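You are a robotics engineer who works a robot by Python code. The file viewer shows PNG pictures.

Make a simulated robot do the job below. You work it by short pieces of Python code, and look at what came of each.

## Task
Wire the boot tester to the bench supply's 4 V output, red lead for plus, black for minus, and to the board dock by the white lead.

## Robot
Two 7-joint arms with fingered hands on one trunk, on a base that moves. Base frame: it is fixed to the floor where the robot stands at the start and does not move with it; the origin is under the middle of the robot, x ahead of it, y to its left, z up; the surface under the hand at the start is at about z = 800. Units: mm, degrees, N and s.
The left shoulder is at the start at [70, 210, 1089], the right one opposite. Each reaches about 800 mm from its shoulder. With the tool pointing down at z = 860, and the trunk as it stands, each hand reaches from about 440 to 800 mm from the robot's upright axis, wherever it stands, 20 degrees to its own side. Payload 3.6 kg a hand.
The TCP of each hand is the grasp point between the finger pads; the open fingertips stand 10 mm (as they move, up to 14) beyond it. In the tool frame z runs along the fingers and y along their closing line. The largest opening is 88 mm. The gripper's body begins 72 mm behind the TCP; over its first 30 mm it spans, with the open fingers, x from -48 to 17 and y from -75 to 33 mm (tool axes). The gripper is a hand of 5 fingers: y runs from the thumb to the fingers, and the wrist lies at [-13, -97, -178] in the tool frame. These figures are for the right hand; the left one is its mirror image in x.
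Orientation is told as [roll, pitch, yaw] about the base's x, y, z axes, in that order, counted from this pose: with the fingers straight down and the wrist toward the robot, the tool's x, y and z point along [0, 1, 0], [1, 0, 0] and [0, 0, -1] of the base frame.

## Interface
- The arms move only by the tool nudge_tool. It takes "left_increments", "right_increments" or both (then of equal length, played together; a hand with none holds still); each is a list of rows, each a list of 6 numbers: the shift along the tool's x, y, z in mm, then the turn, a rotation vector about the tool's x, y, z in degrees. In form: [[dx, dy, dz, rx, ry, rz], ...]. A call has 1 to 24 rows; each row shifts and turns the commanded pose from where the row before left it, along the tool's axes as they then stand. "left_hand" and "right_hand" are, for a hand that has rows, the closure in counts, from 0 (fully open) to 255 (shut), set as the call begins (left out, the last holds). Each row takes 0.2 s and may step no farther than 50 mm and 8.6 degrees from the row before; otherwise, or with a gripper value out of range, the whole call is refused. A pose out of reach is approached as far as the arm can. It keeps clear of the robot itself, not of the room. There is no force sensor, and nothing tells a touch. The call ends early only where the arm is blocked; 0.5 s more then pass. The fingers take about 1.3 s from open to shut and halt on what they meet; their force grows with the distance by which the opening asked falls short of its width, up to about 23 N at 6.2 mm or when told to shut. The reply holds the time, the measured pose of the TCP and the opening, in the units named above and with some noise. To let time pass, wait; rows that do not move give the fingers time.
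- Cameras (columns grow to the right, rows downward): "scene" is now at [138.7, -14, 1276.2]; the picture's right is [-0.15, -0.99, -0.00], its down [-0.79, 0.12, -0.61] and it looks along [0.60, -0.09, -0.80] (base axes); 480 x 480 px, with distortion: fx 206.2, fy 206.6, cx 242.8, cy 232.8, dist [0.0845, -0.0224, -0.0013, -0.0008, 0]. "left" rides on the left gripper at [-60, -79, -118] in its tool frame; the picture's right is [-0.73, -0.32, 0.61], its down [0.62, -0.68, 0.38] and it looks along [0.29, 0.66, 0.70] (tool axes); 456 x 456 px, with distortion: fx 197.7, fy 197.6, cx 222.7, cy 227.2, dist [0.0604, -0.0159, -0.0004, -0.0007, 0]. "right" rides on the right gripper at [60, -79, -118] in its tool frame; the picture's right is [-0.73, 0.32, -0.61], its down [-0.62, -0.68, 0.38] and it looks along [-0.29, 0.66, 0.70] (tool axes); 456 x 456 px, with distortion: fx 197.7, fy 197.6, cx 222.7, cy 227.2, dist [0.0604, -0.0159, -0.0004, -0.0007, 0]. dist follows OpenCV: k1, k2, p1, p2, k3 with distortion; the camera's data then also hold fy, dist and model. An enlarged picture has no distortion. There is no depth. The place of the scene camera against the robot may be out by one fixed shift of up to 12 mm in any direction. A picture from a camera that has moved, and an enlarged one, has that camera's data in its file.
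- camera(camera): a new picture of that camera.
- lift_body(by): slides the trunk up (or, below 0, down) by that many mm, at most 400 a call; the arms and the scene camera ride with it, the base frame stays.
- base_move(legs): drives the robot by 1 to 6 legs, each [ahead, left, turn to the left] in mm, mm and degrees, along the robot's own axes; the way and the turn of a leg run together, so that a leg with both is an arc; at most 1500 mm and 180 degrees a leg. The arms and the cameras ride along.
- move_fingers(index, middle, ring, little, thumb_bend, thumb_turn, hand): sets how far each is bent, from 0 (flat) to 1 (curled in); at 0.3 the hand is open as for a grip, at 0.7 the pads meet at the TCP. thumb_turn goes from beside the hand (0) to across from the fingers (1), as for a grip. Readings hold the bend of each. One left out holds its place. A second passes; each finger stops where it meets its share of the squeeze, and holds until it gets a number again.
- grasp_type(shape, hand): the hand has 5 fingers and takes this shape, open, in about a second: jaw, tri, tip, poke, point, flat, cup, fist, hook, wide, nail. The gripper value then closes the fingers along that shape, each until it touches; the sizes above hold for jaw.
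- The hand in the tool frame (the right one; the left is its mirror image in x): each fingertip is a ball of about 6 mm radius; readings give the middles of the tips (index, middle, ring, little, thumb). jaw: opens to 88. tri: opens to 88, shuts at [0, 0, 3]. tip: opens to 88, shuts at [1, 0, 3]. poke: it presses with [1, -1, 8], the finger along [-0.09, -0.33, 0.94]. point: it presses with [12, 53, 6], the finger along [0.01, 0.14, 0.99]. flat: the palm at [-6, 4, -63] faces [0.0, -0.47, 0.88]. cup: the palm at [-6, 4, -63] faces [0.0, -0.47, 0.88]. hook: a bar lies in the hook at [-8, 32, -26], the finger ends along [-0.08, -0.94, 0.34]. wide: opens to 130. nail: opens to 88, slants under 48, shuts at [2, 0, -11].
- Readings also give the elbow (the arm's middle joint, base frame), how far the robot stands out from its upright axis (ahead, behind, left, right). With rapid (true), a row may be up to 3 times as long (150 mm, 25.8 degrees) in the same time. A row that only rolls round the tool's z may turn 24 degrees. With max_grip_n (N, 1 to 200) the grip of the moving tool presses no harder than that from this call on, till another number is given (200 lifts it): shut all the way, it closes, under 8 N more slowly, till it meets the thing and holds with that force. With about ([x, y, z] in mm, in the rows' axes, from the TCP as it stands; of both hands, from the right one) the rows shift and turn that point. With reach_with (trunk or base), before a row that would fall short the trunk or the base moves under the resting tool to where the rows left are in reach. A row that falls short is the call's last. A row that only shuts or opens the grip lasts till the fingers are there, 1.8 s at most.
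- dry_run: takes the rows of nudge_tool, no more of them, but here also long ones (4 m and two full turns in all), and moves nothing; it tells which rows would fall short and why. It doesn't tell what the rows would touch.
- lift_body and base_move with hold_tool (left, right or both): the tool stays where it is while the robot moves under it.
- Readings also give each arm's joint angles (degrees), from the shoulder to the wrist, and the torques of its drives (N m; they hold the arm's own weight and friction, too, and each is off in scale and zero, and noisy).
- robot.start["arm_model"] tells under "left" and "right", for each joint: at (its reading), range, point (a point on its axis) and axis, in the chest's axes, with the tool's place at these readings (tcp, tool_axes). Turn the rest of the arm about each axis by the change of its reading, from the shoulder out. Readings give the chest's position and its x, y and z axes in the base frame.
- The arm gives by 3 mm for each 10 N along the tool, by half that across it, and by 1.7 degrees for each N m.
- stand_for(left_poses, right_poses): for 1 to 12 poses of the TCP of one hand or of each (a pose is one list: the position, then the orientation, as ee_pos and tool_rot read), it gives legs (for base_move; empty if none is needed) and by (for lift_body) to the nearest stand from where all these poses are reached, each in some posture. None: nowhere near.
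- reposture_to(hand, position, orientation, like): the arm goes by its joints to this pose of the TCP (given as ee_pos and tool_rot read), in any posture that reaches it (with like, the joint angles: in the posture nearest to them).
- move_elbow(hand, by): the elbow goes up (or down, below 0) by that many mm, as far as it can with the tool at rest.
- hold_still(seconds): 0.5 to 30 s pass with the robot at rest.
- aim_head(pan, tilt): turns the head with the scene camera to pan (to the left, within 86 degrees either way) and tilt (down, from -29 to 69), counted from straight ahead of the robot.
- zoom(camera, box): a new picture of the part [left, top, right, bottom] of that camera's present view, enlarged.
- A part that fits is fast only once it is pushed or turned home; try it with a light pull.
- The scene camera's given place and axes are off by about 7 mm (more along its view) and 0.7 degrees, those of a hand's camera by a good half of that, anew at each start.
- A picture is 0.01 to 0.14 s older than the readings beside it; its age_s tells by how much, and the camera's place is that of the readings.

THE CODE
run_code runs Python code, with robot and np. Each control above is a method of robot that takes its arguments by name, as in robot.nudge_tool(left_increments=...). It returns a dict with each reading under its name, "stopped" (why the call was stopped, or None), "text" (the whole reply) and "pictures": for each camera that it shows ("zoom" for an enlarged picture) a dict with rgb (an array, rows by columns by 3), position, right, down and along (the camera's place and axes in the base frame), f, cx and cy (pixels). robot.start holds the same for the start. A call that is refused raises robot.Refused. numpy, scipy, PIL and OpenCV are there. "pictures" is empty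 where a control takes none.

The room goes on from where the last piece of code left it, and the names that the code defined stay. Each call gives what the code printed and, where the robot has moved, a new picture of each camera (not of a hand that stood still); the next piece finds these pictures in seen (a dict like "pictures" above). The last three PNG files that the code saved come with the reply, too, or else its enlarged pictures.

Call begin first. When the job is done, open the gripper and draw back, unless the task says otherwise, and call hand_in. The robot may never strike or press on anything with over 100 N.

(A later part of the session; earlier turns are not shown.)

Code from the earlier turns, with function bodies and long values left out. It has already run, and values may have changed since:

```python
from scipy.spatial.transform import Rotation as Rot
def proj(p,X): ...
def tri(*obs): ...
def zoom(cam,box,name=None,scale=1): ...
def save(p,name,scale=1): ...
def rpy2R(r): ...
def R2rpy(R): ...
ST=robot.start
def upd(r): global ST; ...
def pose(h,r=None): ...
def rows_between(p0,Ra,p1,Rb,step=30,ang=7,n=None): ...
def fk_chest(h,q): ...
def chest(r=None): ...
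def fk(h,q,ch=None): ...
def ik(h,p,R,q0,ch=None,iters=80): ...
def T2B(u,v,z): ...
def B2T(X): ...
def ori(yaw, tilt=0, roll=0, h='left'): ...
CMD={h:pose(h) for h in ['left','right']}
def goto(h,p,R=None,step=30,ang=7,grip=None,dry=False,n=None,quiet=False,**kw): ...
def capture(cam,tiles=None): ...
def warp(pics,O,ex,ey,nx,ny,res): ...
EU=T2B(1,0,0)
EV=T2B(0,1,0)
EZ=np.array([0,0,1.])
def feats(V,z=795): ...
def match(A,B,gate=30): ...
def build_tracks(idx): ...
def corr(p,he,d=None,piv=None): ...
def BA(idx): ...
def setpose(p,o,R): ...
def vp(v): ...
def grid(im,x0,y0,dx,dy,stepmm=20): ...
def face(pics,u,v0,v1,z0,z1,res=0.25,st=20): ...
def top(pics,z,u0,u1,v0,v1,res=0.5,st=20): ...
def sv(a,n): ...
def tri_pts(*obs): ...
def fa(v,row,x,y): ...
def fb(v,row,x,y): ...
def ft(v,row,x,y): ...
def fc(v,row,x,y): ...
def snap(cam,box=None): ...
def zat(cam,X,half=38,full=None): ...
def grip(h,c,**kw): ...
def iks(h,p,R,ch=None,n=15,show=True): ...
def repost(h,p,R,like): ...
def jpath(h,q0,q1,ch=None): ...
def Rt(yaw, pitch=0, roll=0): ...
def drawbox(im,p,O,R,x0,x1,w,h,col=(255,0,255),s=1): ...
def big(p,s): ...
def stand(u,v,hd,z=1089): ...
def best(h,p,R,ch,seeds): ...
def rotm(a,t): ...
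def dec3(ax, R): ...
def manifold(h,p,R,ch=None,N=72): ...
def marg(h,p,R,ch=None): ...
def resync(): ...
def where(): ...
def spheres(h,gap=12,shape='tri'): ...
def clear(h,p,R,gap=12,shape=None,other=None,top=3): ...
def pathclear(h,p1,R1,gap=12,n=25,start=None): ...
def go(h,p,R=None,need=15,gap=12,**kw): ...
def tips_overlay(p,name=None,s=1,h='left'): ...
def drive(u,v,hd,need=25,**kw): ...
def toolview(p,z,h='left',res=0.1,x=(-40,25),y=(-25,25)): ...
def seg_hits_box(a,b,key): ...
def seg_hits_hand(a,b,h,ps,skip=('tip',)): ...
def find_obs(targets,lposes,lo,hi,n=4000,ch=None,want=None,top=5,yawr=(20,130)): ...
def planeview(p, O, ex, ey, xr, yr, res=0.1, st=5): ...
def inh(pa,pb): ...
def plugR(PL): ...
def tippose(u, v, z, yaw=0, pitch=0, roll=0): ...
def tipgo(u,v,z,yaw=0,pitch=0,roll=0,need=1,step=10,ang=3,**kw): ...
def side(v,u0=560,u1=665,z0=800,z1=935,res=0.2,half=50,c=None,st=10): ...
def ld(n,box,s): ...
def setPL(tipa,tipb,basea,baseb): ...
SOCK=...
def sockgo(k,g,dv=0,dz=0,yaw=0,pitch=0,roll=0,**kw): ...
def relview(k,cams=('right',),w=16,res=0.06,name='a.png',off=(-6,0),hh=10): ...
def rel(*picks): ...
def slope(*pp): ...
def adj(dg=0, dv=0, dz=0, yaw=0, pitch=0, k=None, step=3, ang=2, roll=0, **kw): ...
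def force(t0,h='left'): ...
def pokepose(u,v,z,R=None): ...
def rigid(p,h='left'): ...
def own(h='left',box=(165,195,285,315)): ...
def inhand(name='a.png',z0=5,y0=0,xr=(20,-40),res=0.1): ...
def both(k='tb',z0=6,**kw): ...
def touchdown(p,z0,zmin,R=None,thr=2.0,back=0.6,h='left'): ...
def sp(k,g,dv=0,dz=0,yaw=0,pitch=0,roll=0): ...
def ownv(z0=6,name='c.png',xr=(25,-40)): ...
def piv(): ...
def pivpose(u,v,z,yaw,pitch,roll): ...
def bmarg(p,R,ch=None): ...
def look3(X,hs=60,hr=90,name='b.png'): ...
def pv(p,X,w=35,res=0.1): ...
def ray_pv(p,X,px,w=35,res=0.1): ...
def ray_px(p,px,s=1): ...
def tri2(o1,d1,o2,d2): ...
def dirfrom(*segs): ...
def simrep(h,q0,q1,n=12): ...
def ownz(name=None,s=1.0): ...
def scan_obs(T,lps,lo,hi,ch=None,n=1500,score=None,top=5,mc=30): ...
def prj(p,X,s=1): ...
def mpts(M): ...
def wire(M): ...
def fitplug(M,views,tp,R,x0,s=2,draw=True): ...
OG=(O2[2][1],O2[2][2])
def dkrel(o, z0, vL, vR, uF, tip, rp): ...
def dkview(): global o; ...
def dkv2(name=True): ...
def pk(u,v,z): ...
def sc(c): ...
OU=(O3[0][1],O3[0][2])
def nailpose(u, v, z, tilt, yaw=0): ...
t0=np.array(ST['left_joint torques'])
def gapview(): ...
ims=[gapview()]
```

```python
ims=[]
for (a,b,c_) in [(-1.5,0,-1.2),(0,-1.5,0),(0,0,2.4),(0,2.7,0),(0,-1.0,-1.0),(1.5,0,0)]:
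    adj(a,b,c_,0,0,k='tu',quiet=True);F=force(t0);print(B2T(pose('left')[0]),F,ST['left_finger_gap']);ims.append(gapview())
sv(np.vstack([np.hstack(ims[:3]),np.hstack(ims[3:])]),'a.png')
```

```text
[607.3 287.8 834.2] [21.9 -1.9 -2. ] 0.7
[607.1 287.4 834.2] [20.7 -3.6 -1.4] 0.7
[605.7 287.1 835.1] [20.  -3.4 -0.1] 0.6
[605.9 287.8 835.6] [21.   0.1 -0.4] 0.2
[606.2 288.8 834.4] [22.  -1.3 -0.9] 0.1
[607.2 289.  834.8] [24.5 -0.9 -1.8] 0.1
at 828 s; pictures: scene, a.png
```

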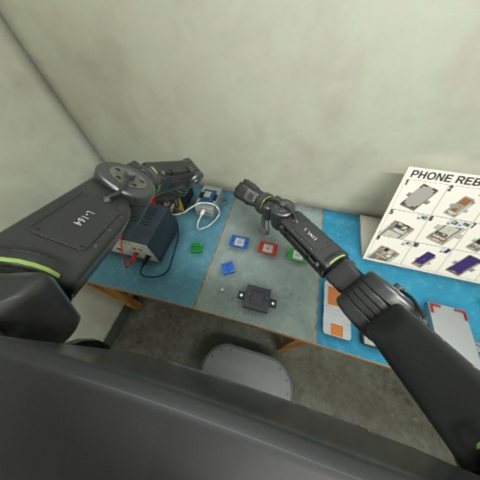

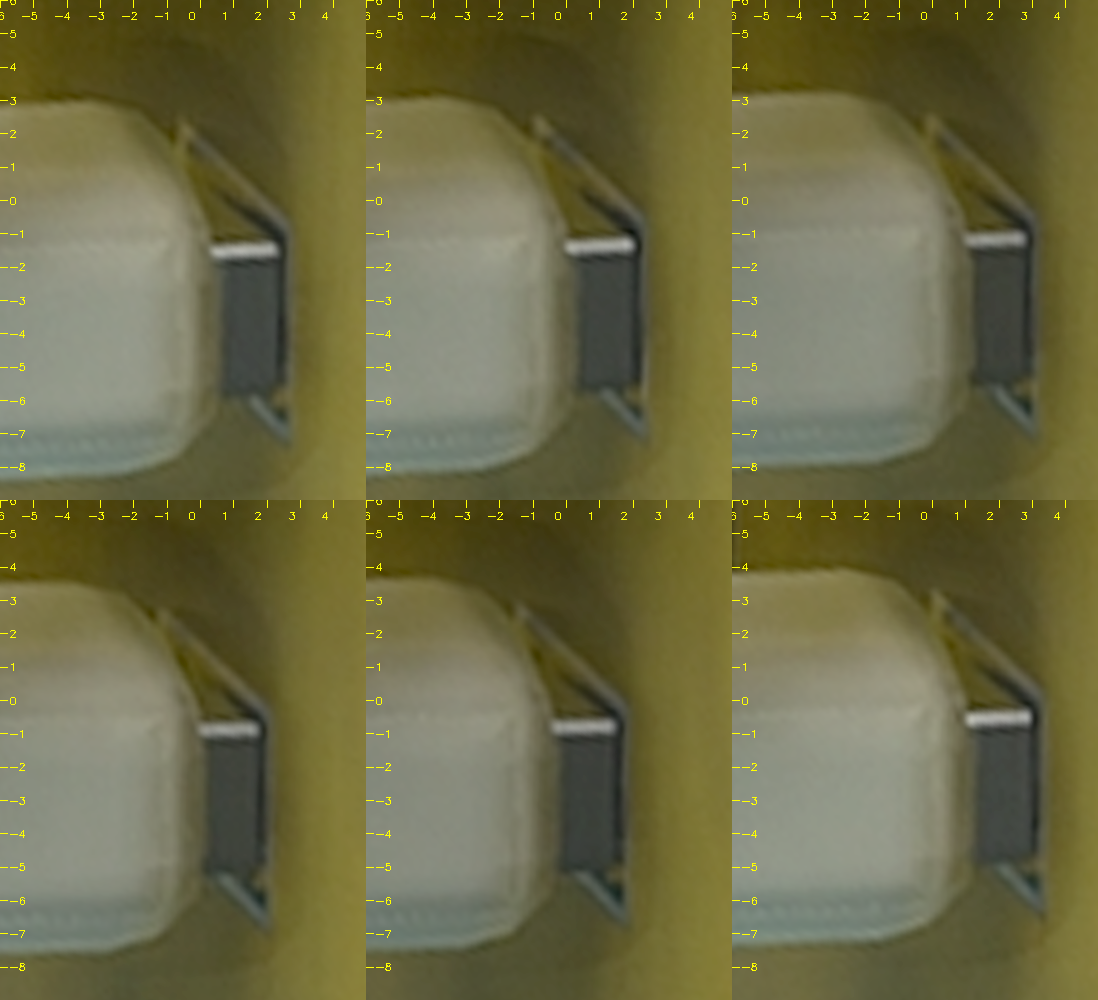

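```python
ims=[gapview()]
for i in range(3):
    adj(0.9,0.1,-0.3,0,0,k='tu',quiet=True);F=force(t0);print(B2T(pose('left')[0]),F,ST['left_finger_gap'],ST['left_joint angles']);ims.append(gapview())
    if F[0]>29:break
sv(np.hstack(ims),'a.png')
relview('tu',w=24,hh=14,res=0.055,off=(-18,-1),name='b.png')
```

```text
[607.2 289.1 834.4] [25.8 -0.7 -3.1] 0.1 [69.7, 22.2, -121.5, 29.1, 80.5, -78.9, 102.4]
[606.1 289.  832.9] [28.5 -0.4 -2.9] 0.1 [69.3, 21.7, -121.3, 27.7, 80.6, -78.7, 101.7]
[606.4 289.4 832.7] [32.5 -1.  -3.2] 0.0 [68.7, 20.7, -121.0, 25.4, 80.8, -78.6, 100.5]
at 829 s; pictures: scene, a.png, b.png
```

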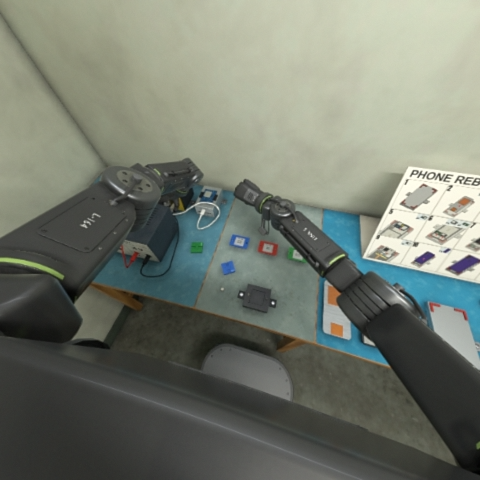

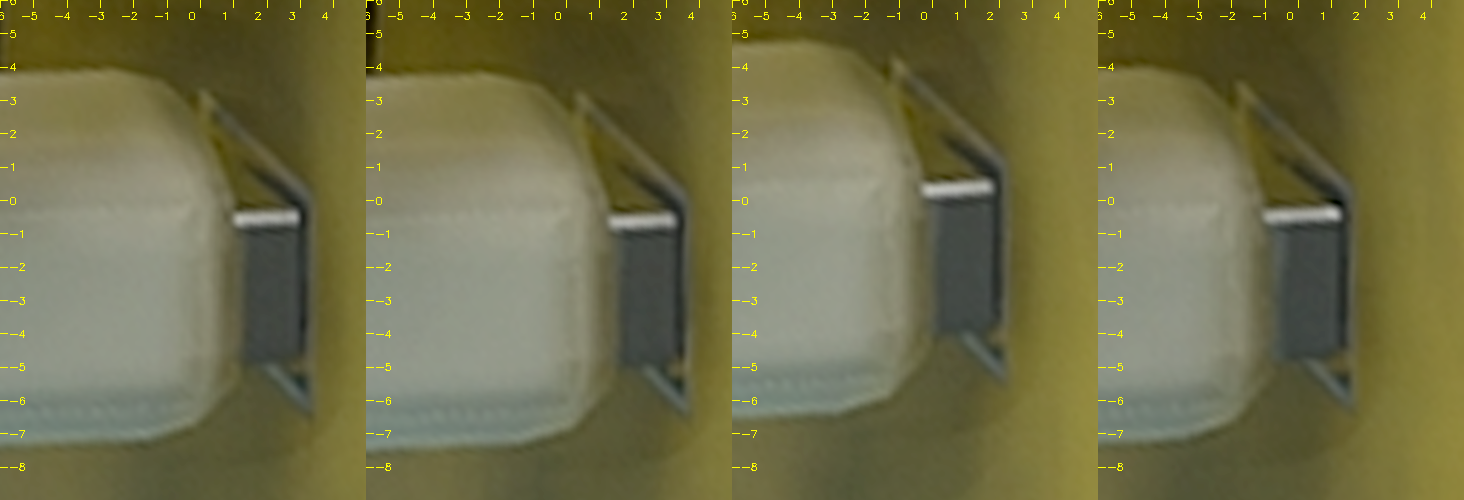

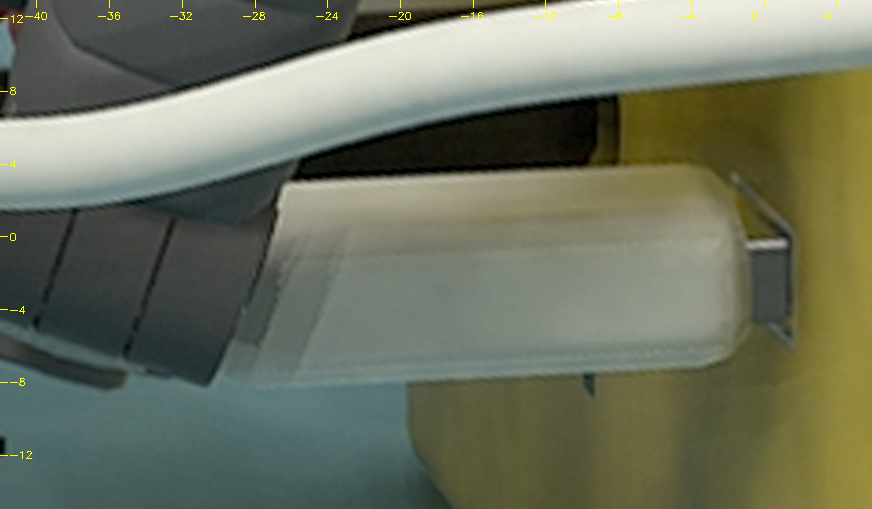

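```python
ims=[]
for (a,b,c_) in [(-3,-0.5,0.8),(-3,-0.8,0.4),(-1,-1.2,0),(0,-1.2,0),(1.5,-0.3,0),(1.5,-0.3,0)]:
    adj(a,b,c_,0,0,k='tu',quiet=True);F=force(t0);print(B2T(pose('left')[0]),B2T(CMD['left'][0]),F,ST['left_finger_gap']);ims.append(gapview())
sv(np.vstack([np.hstack(ims[:3]),np.hstack(ims[3:])]),'a.png')
ownz('b.png',1.3)
```

```text
[605.9 288.6 833.1] [612.6 286.  838.7] [23.4 -3.6 -1.3] 0.0
[605.3 287.8 834.5] [609.6 285.2 839.1] [18.  -2.9 -0.3] 0.1
[605.7 288.6 835.6] [608.6 284.  839.1] [14.8 -3.9 -0.2] 0.2
[605.9 286.5 835.7] [608.6 282.8 839.1] [13.5 -4.6 -0.4] 0.5
[606.  286.  835.8] [610.1 282.5 839.1] [15.5 -4.7 -1.3] 0.5
[606.6 285.4 835.4] [611.6 282.2 839.1] [20.4 -4.4 -0.7] 0.5
at 833 s; pictures: scene, left, a.png, b.png
```

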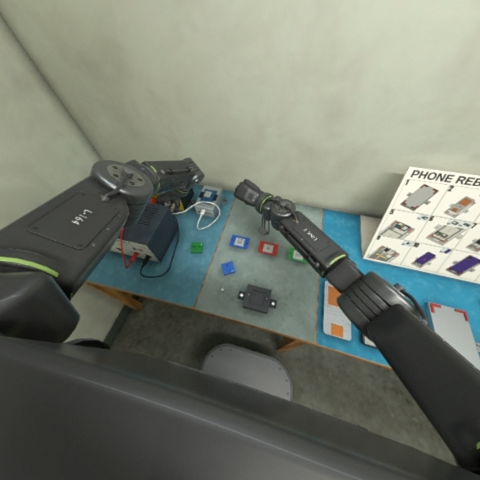

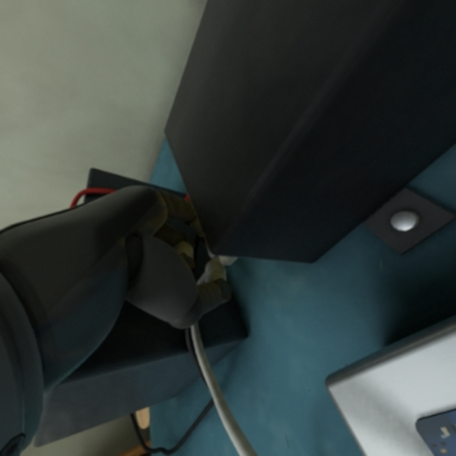

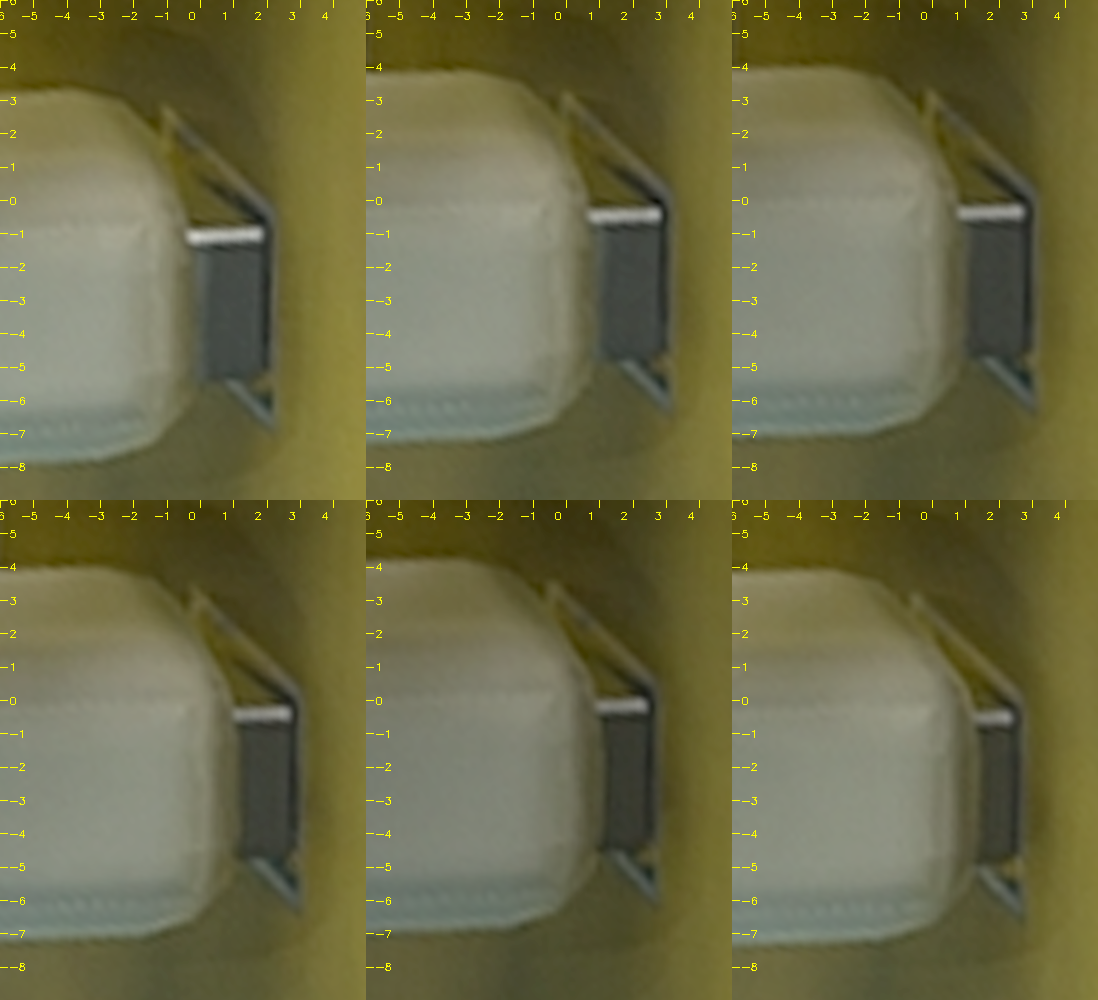

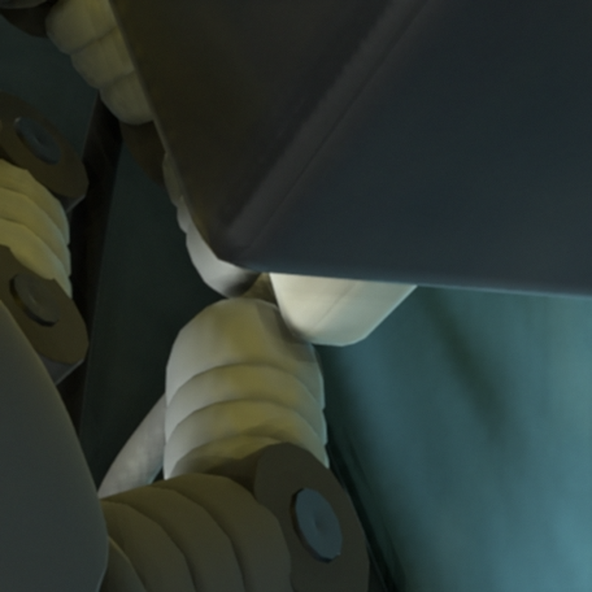

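```python
o=rigid(zat('left',T2B(630,275,850),60))
a=top([o],838.5,595,675,245,315,0.12,10) if False else None
im1=planeview(o,T2B(0,0,838.5),-EV,EU,(-310,-250),(660,595),0.1,10)
im2=planeview(o,T2B(0,0,878.6),-EV,EU,(-310,-250),(690,625),0.1,10)
sv(np.hstack([im1,im2]),'a.png')
```

```text
at 833 s; pictures: a.png
```

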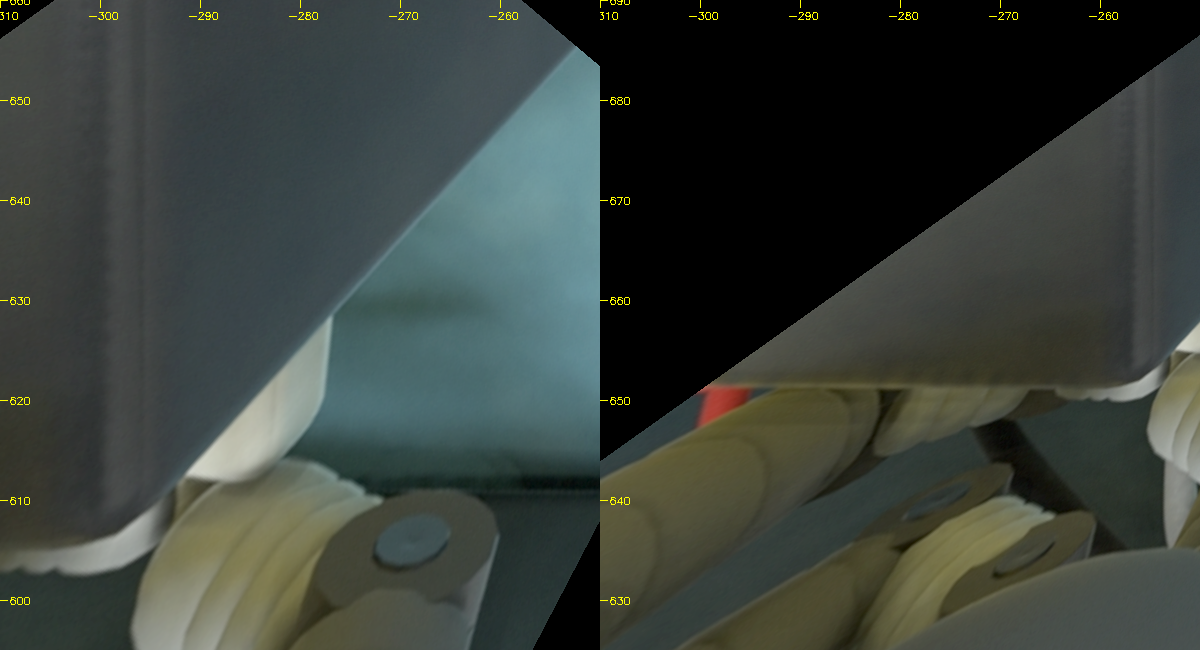

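```python
def yawview():
    o=rigid(zat('left',T2B(625,278,845),40))
    return planeview(o,T2B(0,0,838.5),-EV,EU,(-296,-266),(640,603),0.08,5)
ims=[];ys=[]
for (a,b,c_) in [(-0.8,-1.0,0),(0,-1.0,0),(0,-0.8,0)]:
    adj(a,b,c_,0,0,k='tu',quiet=True);F=force(t0);print(B2T(pose('left')[0]),B2T(CMD['left'][0]),F,ST['left_finger_gap']);ims.append(gapview());ys.append(yawview())
sv(np.hstack(ims),'a.png');sv(np.hstack(ys),'b.png')
```

```text
[606.6 285.2 835.3] [610.8 281.2 839.1] [20.5 -4.3 -1.4] 0.5
[606.3 285.  835.1] [610.8 280.2 839.1] [19.7 -4.  -0.8] 0.6
[605.3 282.7 835.8] [610.8 279.4 839.1] [20.2 -4.5 -0.7] 0.7
at 835 s; pictures: scene, a.png, b.png
```

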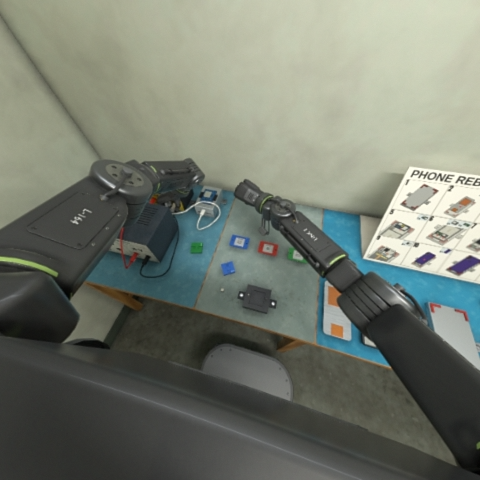

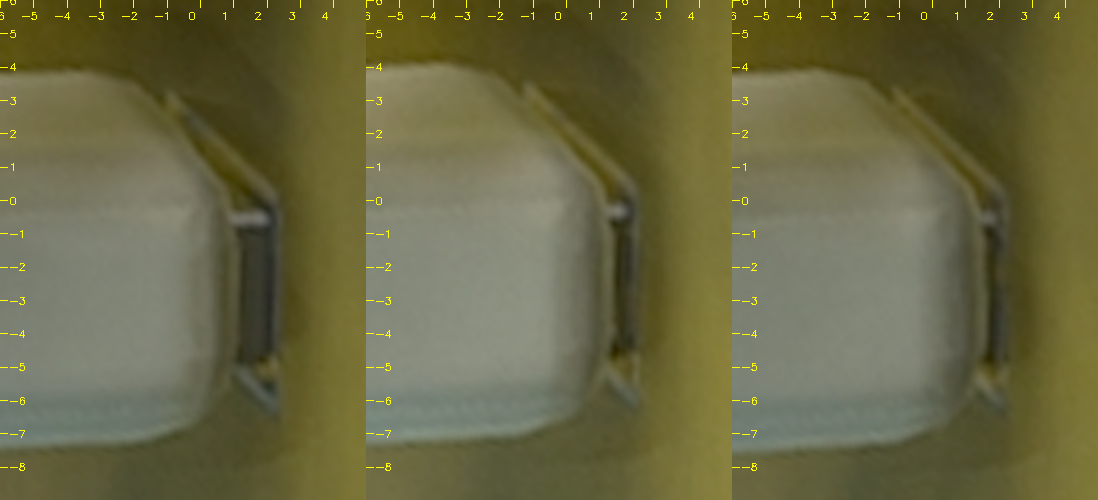

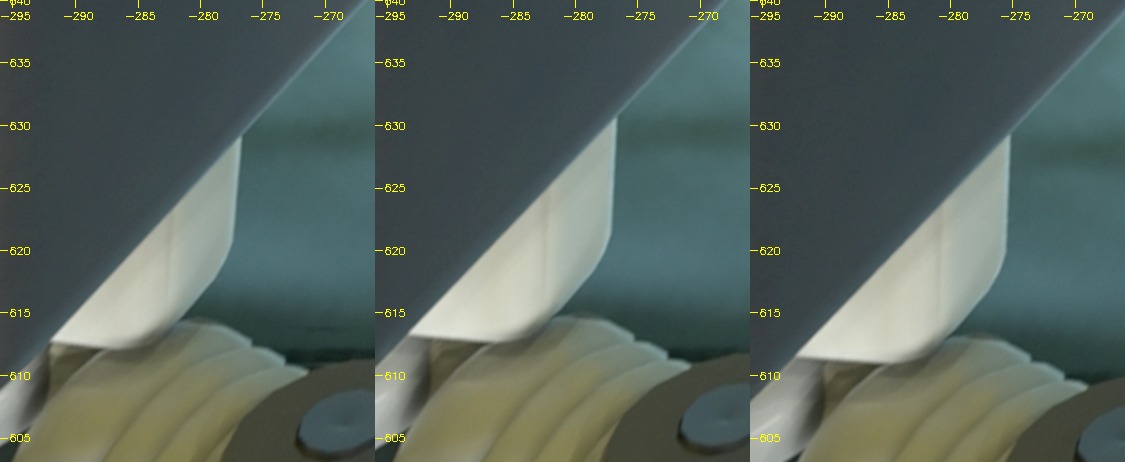

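```python
ims=[];ys=[]
for (a,b,c_) in [(0,-0.8,0),(1.0,0,0),(0,0,-0.8)]:
    adj(a,b,c_,0,0,k='tu',quiet=True);F=force(t0);print(B2T(pose('left')[0]),B2T(CMD['left'][0]),F,ST['left_finger_gap']);ims.append(gapview());ys.append(yawview())
sv(np.hstack(ims),'a.png');sv(np.hstack(ys),'b.png')
```

```text
[606.5 282.7 835.4] [610.8 278.6 839.1] [18.  -4.2 -1.1] 0.5
[606.6 282.7 835.5] [611.8 278.6 839.1] [19.8 -4.6 -1.8] 0.5
[606.6 282.7 835.5] [611.8 278.6 838.3] [19.7 -4.5 -1.9] 0.5
at 836 s; pictures: scene, a.png, b.png
```

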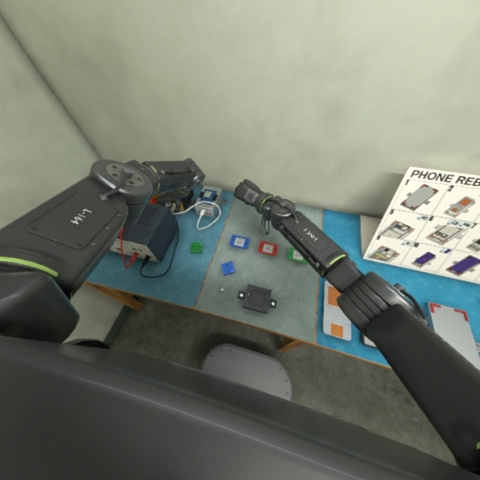

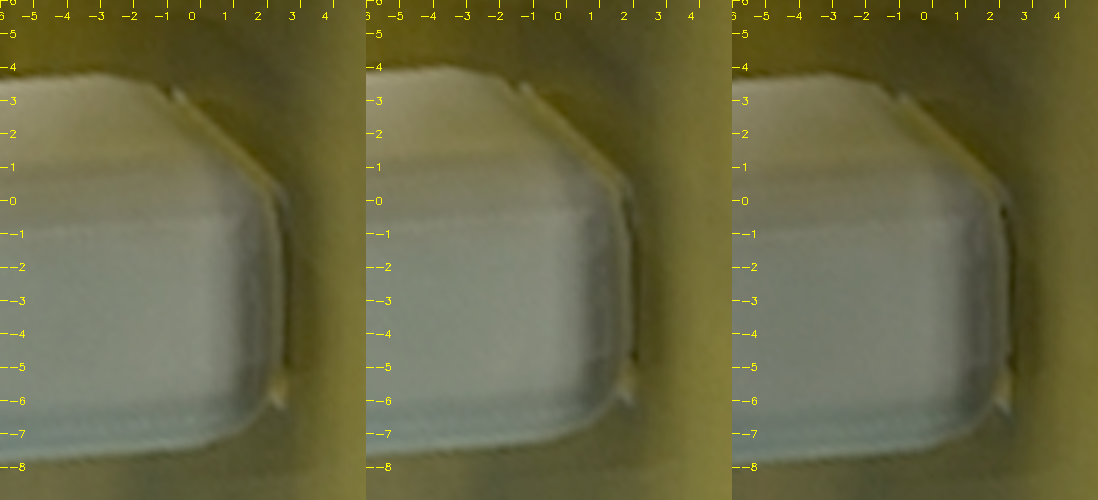

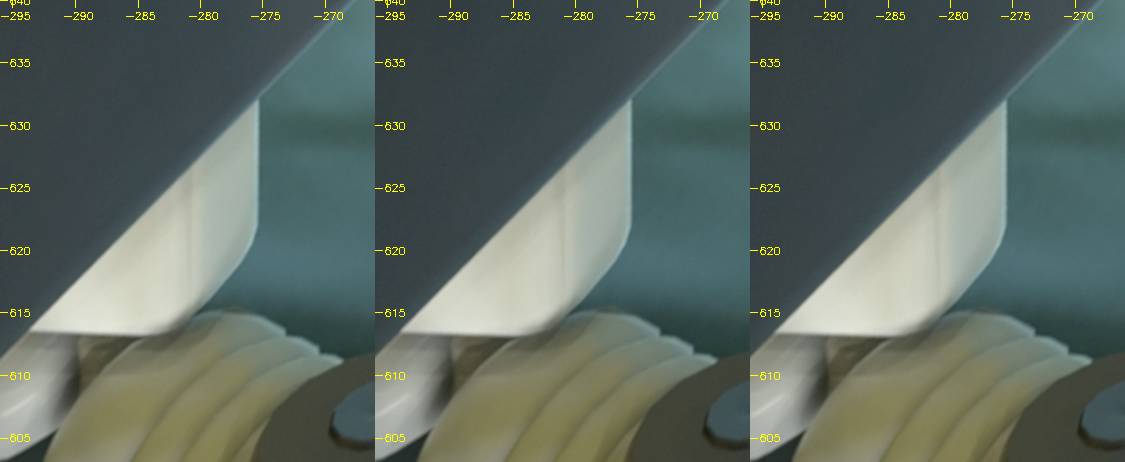

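```python
for (a,b,c_) in [(-3,1.5,0.3),(-3,1.5,0),(-1.5,0.5,0)]:
    adj(a,b,c_,0,0,k='tu',quiet=True);F=force(t0);print(B2T(pose('left')[0]),B2T(CMD['left'][0]),F,ST['left_finger_gap'])
ims=[gapview()]
for i in range(4):
    adj(-1.0,0,0,0,0,k='tu',quiet=True);F=force(t0);print(B2T(pose('left')[0]),B2T(CMD['left'][0]),F,ST['left_finger_gap'])
    if F[0]<-4:break
ims.append(gapview())
sv(np.hstack(ims),'a.png');ownz('b.png',1.3)
X=T2B(600,285,860)
a=zat('right',X,55);sv(np.ascontiguousarray(np.rot90(a['rgb'])),'c.png')
```

```text
[606.4 282.7 835.4] [608.8 280.1 838.6] [14.5 -2.9 -1.3] 0.5
[606.  282.4 834.4] [605.8 281.6 838.6] [ 6.8 -2.  -0.7] 0.9
[605.5 282.8 834.9] [604.3 282.1 838.6] [ 2.8 -0.8 -0.4] 1.3
[604.5 282.6 834.2] [603.3 282.1 838.6] [ 2.3 -1.  -1.4] 1.4
[603.4 282.9 835.3] [602.3 282.1 838.6] [-1.6 -1.7 -0. ] 1.3
[603.1 283.  835.3] [601.3 282.1 838.6] [-3.7 -1.2 -0.3] 1.4
[603.  283.  835.3] [600.3 282.1 838.6] [-4.1 -1.5 -0.2] 1.4
at 840 s; pictures: scene, a.png, b.png, c.png
```

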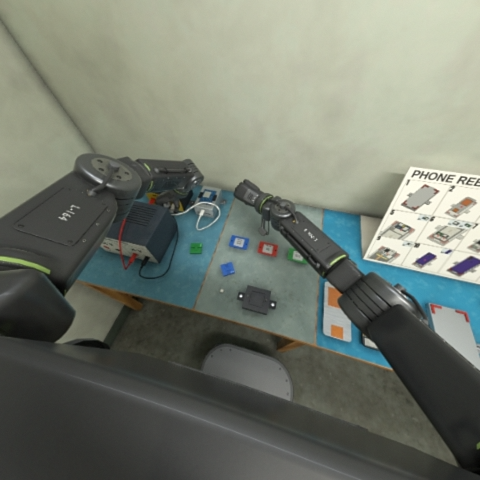

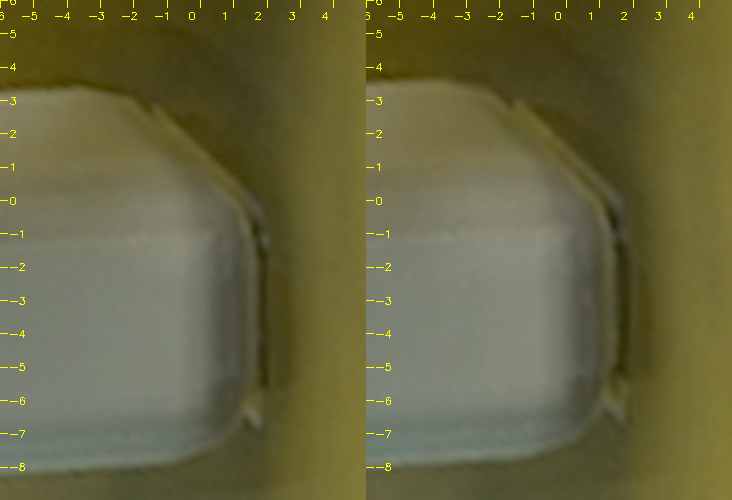

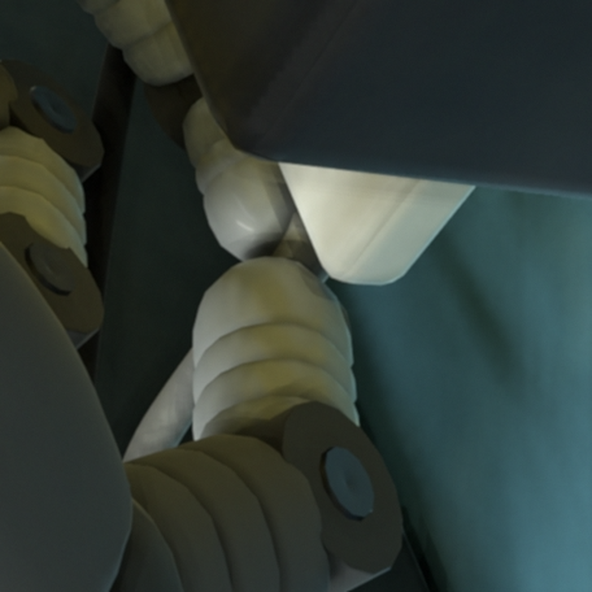

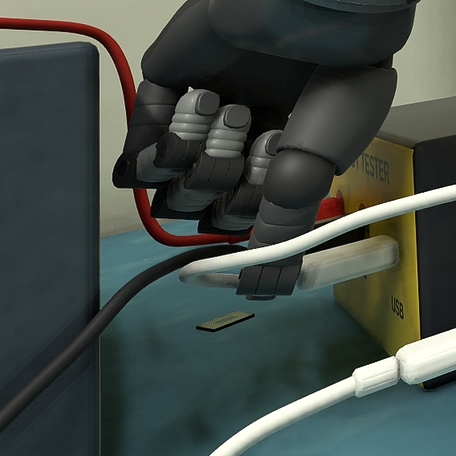

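```python
for (a,b,c_) in [(3,0,0),(3,0,0),(1.5,0,0),(-3.5,0.3,0)]:
    adj(a,b,c_,0,0,k='tu',quiet=True);F=force(t0);print(B2T(pose('left')[0]),B2T(CMD['left'][0]),F,ST['left_finger_gap'])
upd(robot.nudge_tool(left_increments=[[0]*6]*3,left_hand=218));print(ST['left_finger_gap'],force(t0))
upd(robot.nudge_tool(left_increments=[[0]*6]*3,left_hand=200));print(ST['left_finger_gap'],force(t0))
sv(gapview(),'a.png');ownz('b.png',1.3)
X=T2B(600,285,860)
a=zat('right',X,55);sv(np.ascontiguousarray(np.rot90(a['rgb'])),'c.png')
```

```text
[603.4 283.3 835.2] [603.3 282.1 838.6] [ 1.5 -1.1 -1.6] 1.7
[604.  284.2 835.8] [606.3 282.1 838.6] [ 8.1 -1.8 -0.4] 1.1
[604.2 284.2 835.7] [607.8 282.1 838.6] [10.5 -1.8 -1.6] 1.0
[603.9 283.8 835.6] [604.3 282.4 838.6] [ 4.2 -1.7 -0.5] 1.1
14.7 [0.8 0.1 0.1]
17.8 [0.5 0.2 0.1]
at 845 s; pictures: scene, left, a.png, b.png, c.png
```

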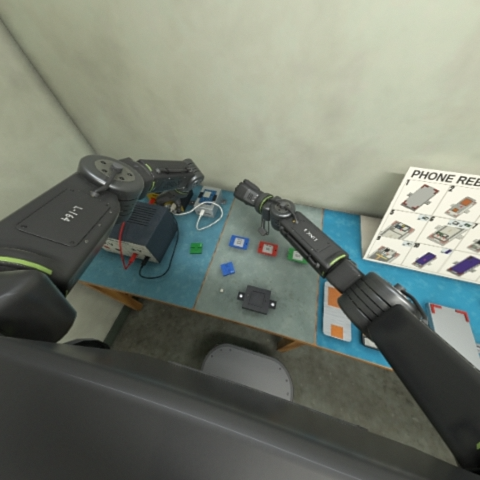

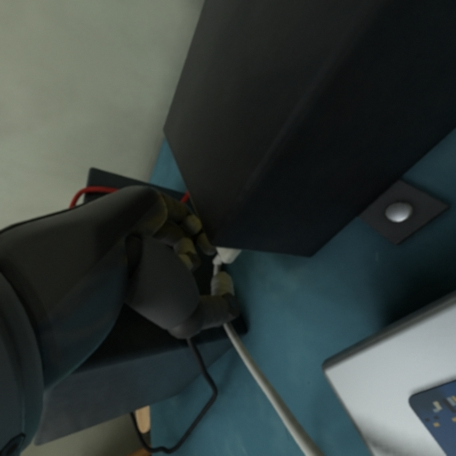

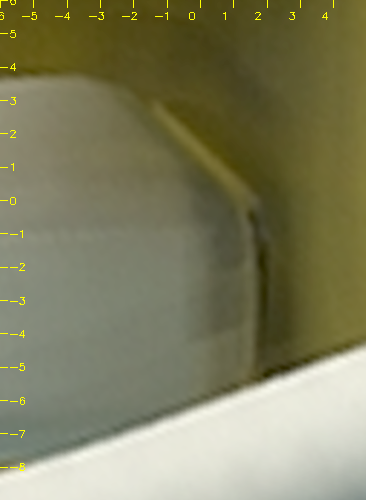

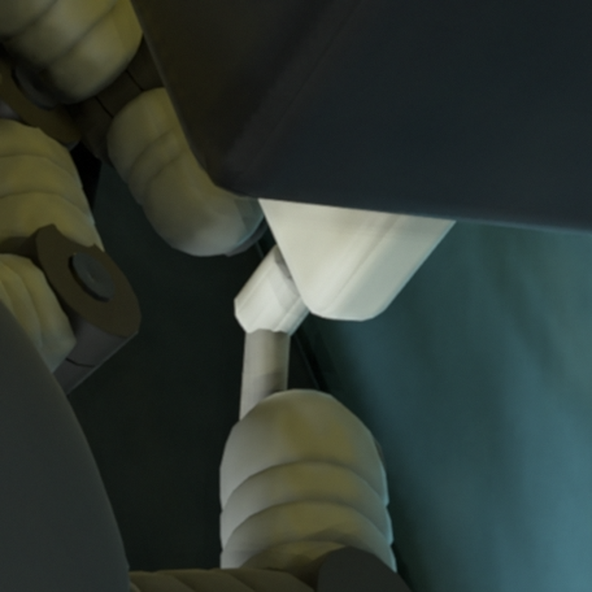

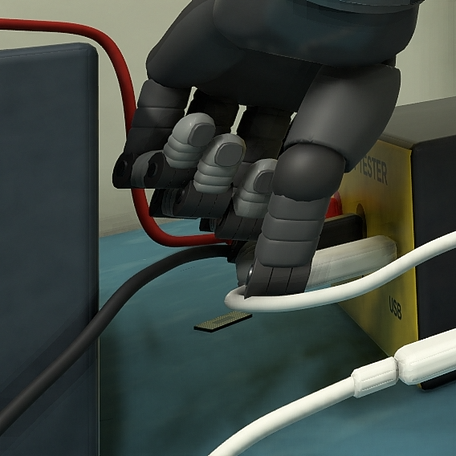

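```python
p,R=nailpose(612,283,862,17,-1);print(clear('left',p,R,gap=20));go('left',p,R,need=0,gap=20,step=4,ang=1);print(force(t0))
p,R=nailpose(615,282,885,13,0);print(clear('left',p,R,gap=20));go('left',p,R,need=2,gap=20,step=6,ang=1.5);print(force(t0))
X=T2B(600,285,870)
a=zat('right',X,70);sv(np.ascontiguousarray(np.rot90(a['rgb'])),'c.png')
ownz('b.png',1.3)
```

```text
[(7.0, 'supply', 'lit'), (15.3, 'tester', 'f'), (42.3, 'table', 'tip')]
left at [606.3 284.4 850.7] err [-0.1  1.3 -1.8] ang [-0.2 -0.2 -0.1] fk-cmd [-1.   1.7 -1. ] gap 18.9 q [77.5, 29.1, -125.9, 47.5, 79.9, -79.5, 111.9] elb [ 405.   221.  1197.7]
[ 0.5 -0.4  0.7]
[(7.0, 'supply', 'lit'), (20.8, 'tester', 'f'), (56.3, 'dock', 'th')]
left at [610.9 283.4 872.1] err [ 0.8  1.4 -3.1] ang [-0.2 -0.3 -0.3] fk-cmd [-1.   1.3 -1.1] gap 18.9 q [82.0, 33.5, -125.7, 57.0, 77.2, -79.8, 118.4] elb [ 400.4  239.7 1221.5]
[ 0.6 -1.8  1.4]
at 847 s; pictures: scene, left, c.png, b.png
```

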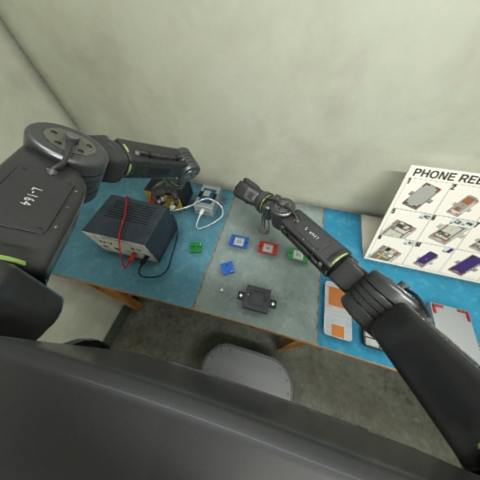

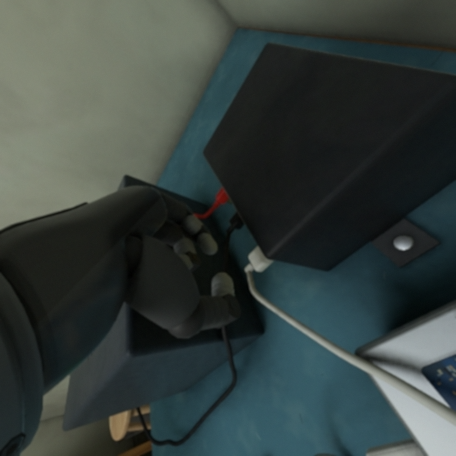

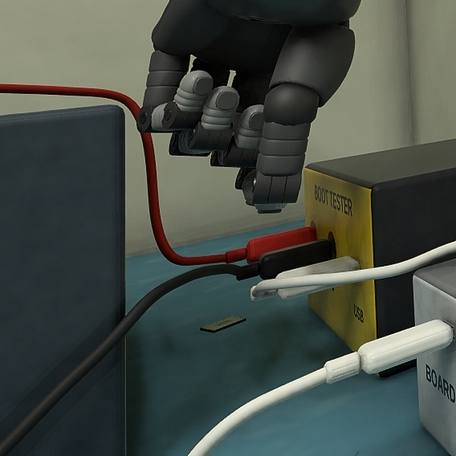

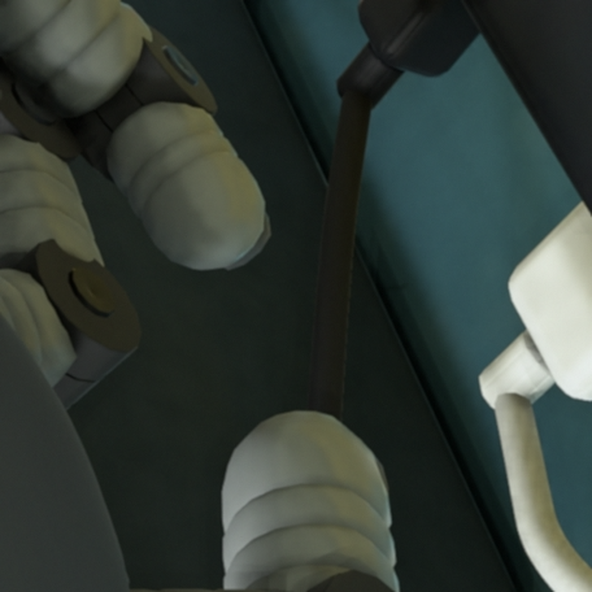

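```python
def gv(k,cam='right',half=20,xr=(-30,8),yr=(9,-11),res=0.04):
    u,v,z,y=SOCK[k];O=T2B(u,v,z);p=zat(cam,O-Rt(y)[:,0]*10,half)
    d=O-p['position'];d/=np.linalg.norm(d);e1=np.cross(d,EZ);e1/=np.linalg.norm(e1);e2=np.cross(e1,d)
    print(k,B2T(p['position']),np.round(Rt(y).T@d,2))
    return planeview(p,O,e1,e2,xr,yr,res,2)
sv(gv('dk',half=26),'a.png');sv(gv('tu',half=30),'b.png')
print(OG[0] if isinstance(OG,tuple) else OG, B2T(OG[0]), B2T(OU[0]))
```

```text
dk [566.3 -61.7 922.5] [ 0.3  0.9 -0.3]
tu [566.3 -61.7 922.5] [ 0.2  0.9 -0.2]
[ 648.9 -321.6  914.7] [723.7 -27.4 914.7] [689.7  35.8 929.4]
at 847 s; pictures: a.png, b.png
```

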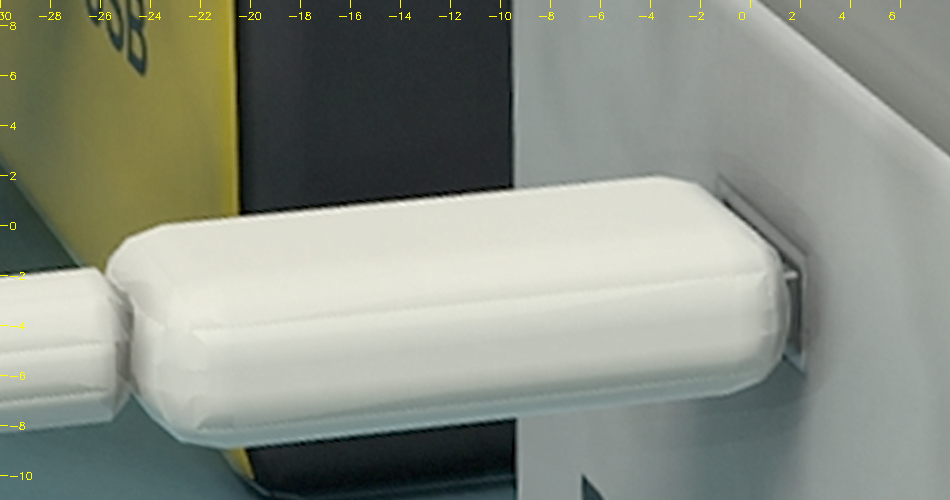

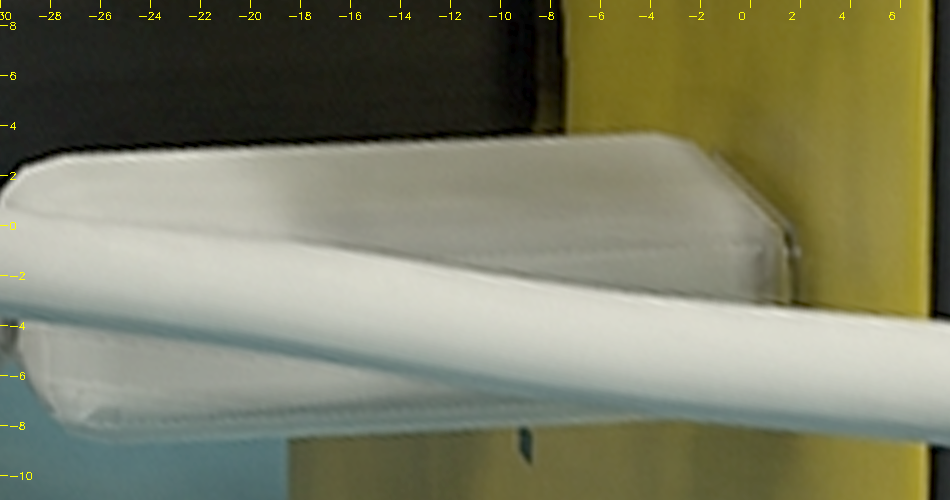

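```python
r=robot.lift_body(by=70);upd(r);print(r['stopped']);resync()
print(B2T(pose('left')[0]),ST['left_joint angles'])
p,R=nailpose(590,255,965,0,0)
print(clear('left',p,R,gap=20),bmarg(p,R),'cam',B2T(p+R@np.array([-60,-79,-118])))
p0,R0=CMD['left']
go('left',p0+EZ*12,R0,need=2,gap=20,step=8,ang=2)
go('left',p,R,need=10,gap=20,step=10,ang=3)
def topgap(k,cam='left',half=22,res=0.04,w=12):
    u,v,z,y=SOCK[k];O=T2B(u,v,z);p=zat(cam,O-Rt(y)[:,0]*10,half);print(k,B2T(p['position']))
    Rs=Rt(y);return planeview(p,O+EZ*2,-Rs[:,1],Rs[:,0],(-w,w),(8,-26),res,2)
sv(np.hstack([topgap('tu',half=28),topgap('dk')]),'a.png')
```

```text
None
[610.  282.2 941.1] [81.4, 33.0, -125.7, 56.0, 77.4, -79.4, 118.1]
[(23.9, 'supply', 'tip'), (83.5, 'tester', 'tip'), (110.4, 'dock', 'tip')] (7, [91.0, 39.0, -136.0, 81.0, 70.0, -74.0, 144.0]) cam [ 647.4  176.  1072.3]
left at [611.3 283.1 954.4] err [1.2 0.9 1.3] ang [ 7.1 11.4 65.3] fk-cmd [0.1 1.8 2.7] gap 18.9 q [83.1, 34.2, -125.4, 58.3, 77.1, -80.7, 118.4] elb [ 399.8  244.5 1297.9]
left at [587.4 256.5 956.7] err [-0.   1.5  2.4] ang [-7.4 11.  65.3] fk-cmd [-0.8  1.   2.3] gap 18.9 q [87.1, 42.3, -127.0, 82.0, 65.1, -78.2, 142.3] elb [ 378.9  278.7 1316.9]
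tu [ 650.2  180.6 1068.4]
dk [ 650.2  180.6 1068.4]
at 851 s; pictures: scene, right, left, a.png
```

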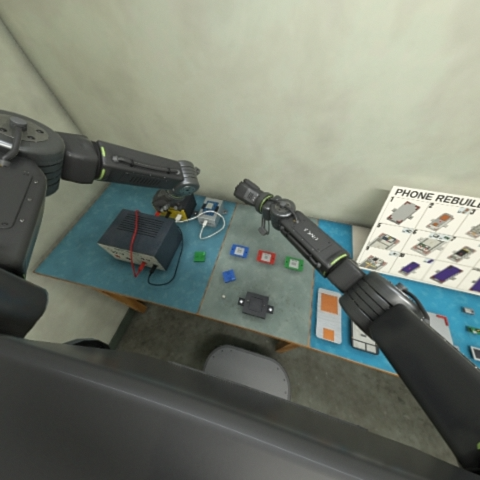

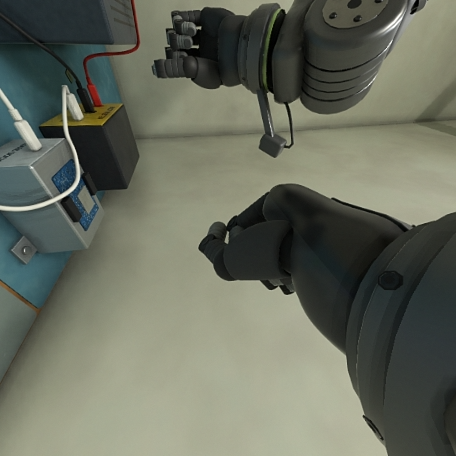

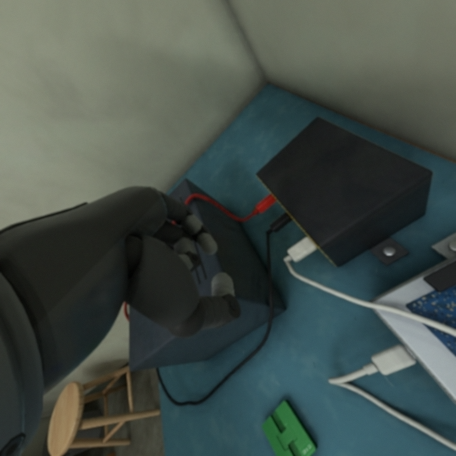

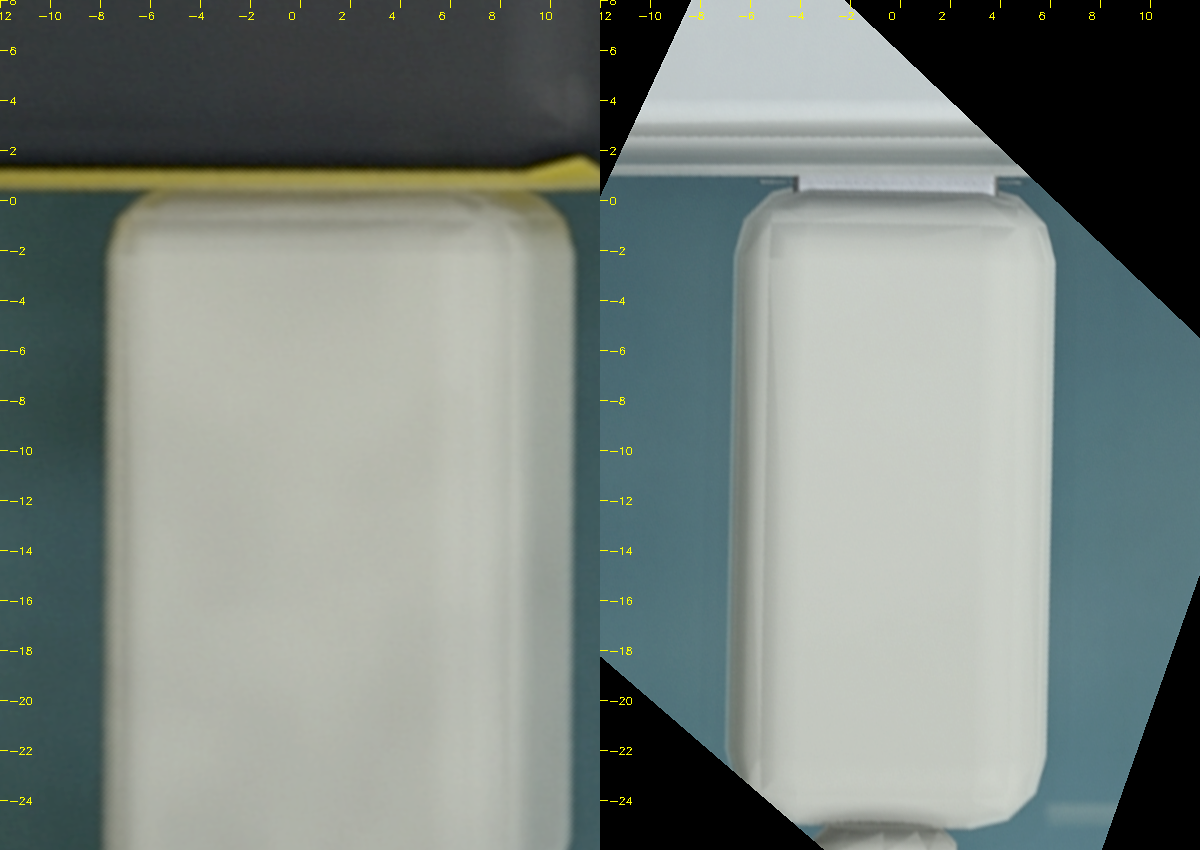

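```python
R0=np.array([[0,1,0],[1,0,0],[0,0,-1.]])
for h in ('left','right'):
    p,R=pose(h);print(h,B2T(p),B2T(CMD[h][0]),np.round(Rot.from_matrix(CMD[h][1].T@R).as_rotvec(degrees=True),1))
c,C=chest()
p,R=nailpose(613,170,846.5,4,0)
print(clear('left',p,R,gap=20,other=OG),[bmarg(p,R,(c+np.array([0,0,dz]),C)) for dz in (0,-30,-60)])
print([marg('right',OG[0],OG[1],(c+np.array([0,0,dz]),C)) for dz in (0,-30,-60)])
```

```text
left [587.4 256.5 956.7] [587.4 255.  954.3] [-0.1 -0.1  0. ]
right [ 690.9   35.4 1004.2] [ 691.3   35.4 1003.7] [-0.1  0.   0. ]
[(19.7, 'dock', 'f'), (27.5, 'table', 'tip'), (47.5, 'supply', 'f')] [(12, [69.0, 13.0, -134.0, 43.0, 81.0, -69.0, 135.0]), (9, [75.0, 17.0, -134.0, 53.0, 80.0, -71.0, 139.0]), (8, [81.0, 19.0, -137.0, 60.0, 83.0, -72.0, 141.0])]
[-99, -99, 24]
at 851 s; pictures: none, as the robot has not moved
```

```python
r=robot.lift_body(by=-60,hold_tool='left');upd(r);print(r['stopped'])
CMD['right']=pose('right');print(B2T(pose('left')[0]),B2T(pose('right')[0]))
go('right',OG[0],OG[1],need=10,gap=12,step=15,ang=4)
p,R=nailpose(606,172,965,0,0);go('left',p,R,need=10,gap=20,step=15,ang=3)
p,R=nailpose(611,170,880,3,0);print(clear('left',p,R,gap=20,other=CMD['right']));go('left',p,R,need=8,gap=20,step=12,ang=3)
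dkv2()
look3(T2B(625,172,850),hs=70,hr=80)
```

```text
None
[587.1 256.5 957.1] [691.8  34.9 942.3]
right at [724.8 -25.1 915.2] err [1.1 2.3 0.5] ang [ 0.  -0.2 -0.1] fk-cmd [-1.   1.7  2.9] gap 0.1 q [47.8, -1.6, -51.2, 32.7, -43.9, 33.3, 31.7] elb [ 368.1 -299.4 1095.7]
left at [604.7 172.9 957.2] err [1.3 0.9 2.9] ang [ 0.1 -0.  -0. ] fk-cmd [-0.3  1.4  2.4] gap 18.9 q [99.4, 30.4, -134.4, 85.7, 79.4, -81.6, 147.8] elb [ 410.8  227.1 1308.6]
[(26.6, 'dock', 'tip'), (45.8, 'supply', 'f'), (55.9, 'tester', 'f')]
left at [607.7 169.5 871.5] err [-0.1 -0.5  2. ] ang [0. 0. 0.] fk-cmd [-1.5 -0.2  3.5] gap 18.9 q [86.5, 23.6, -134.7, 70.0, 79.8, -75.9, 144.0] elb [ 423.4  194.9 1250.2]
at 858 s; pictures: scene, right, left, a.png, b.png
```

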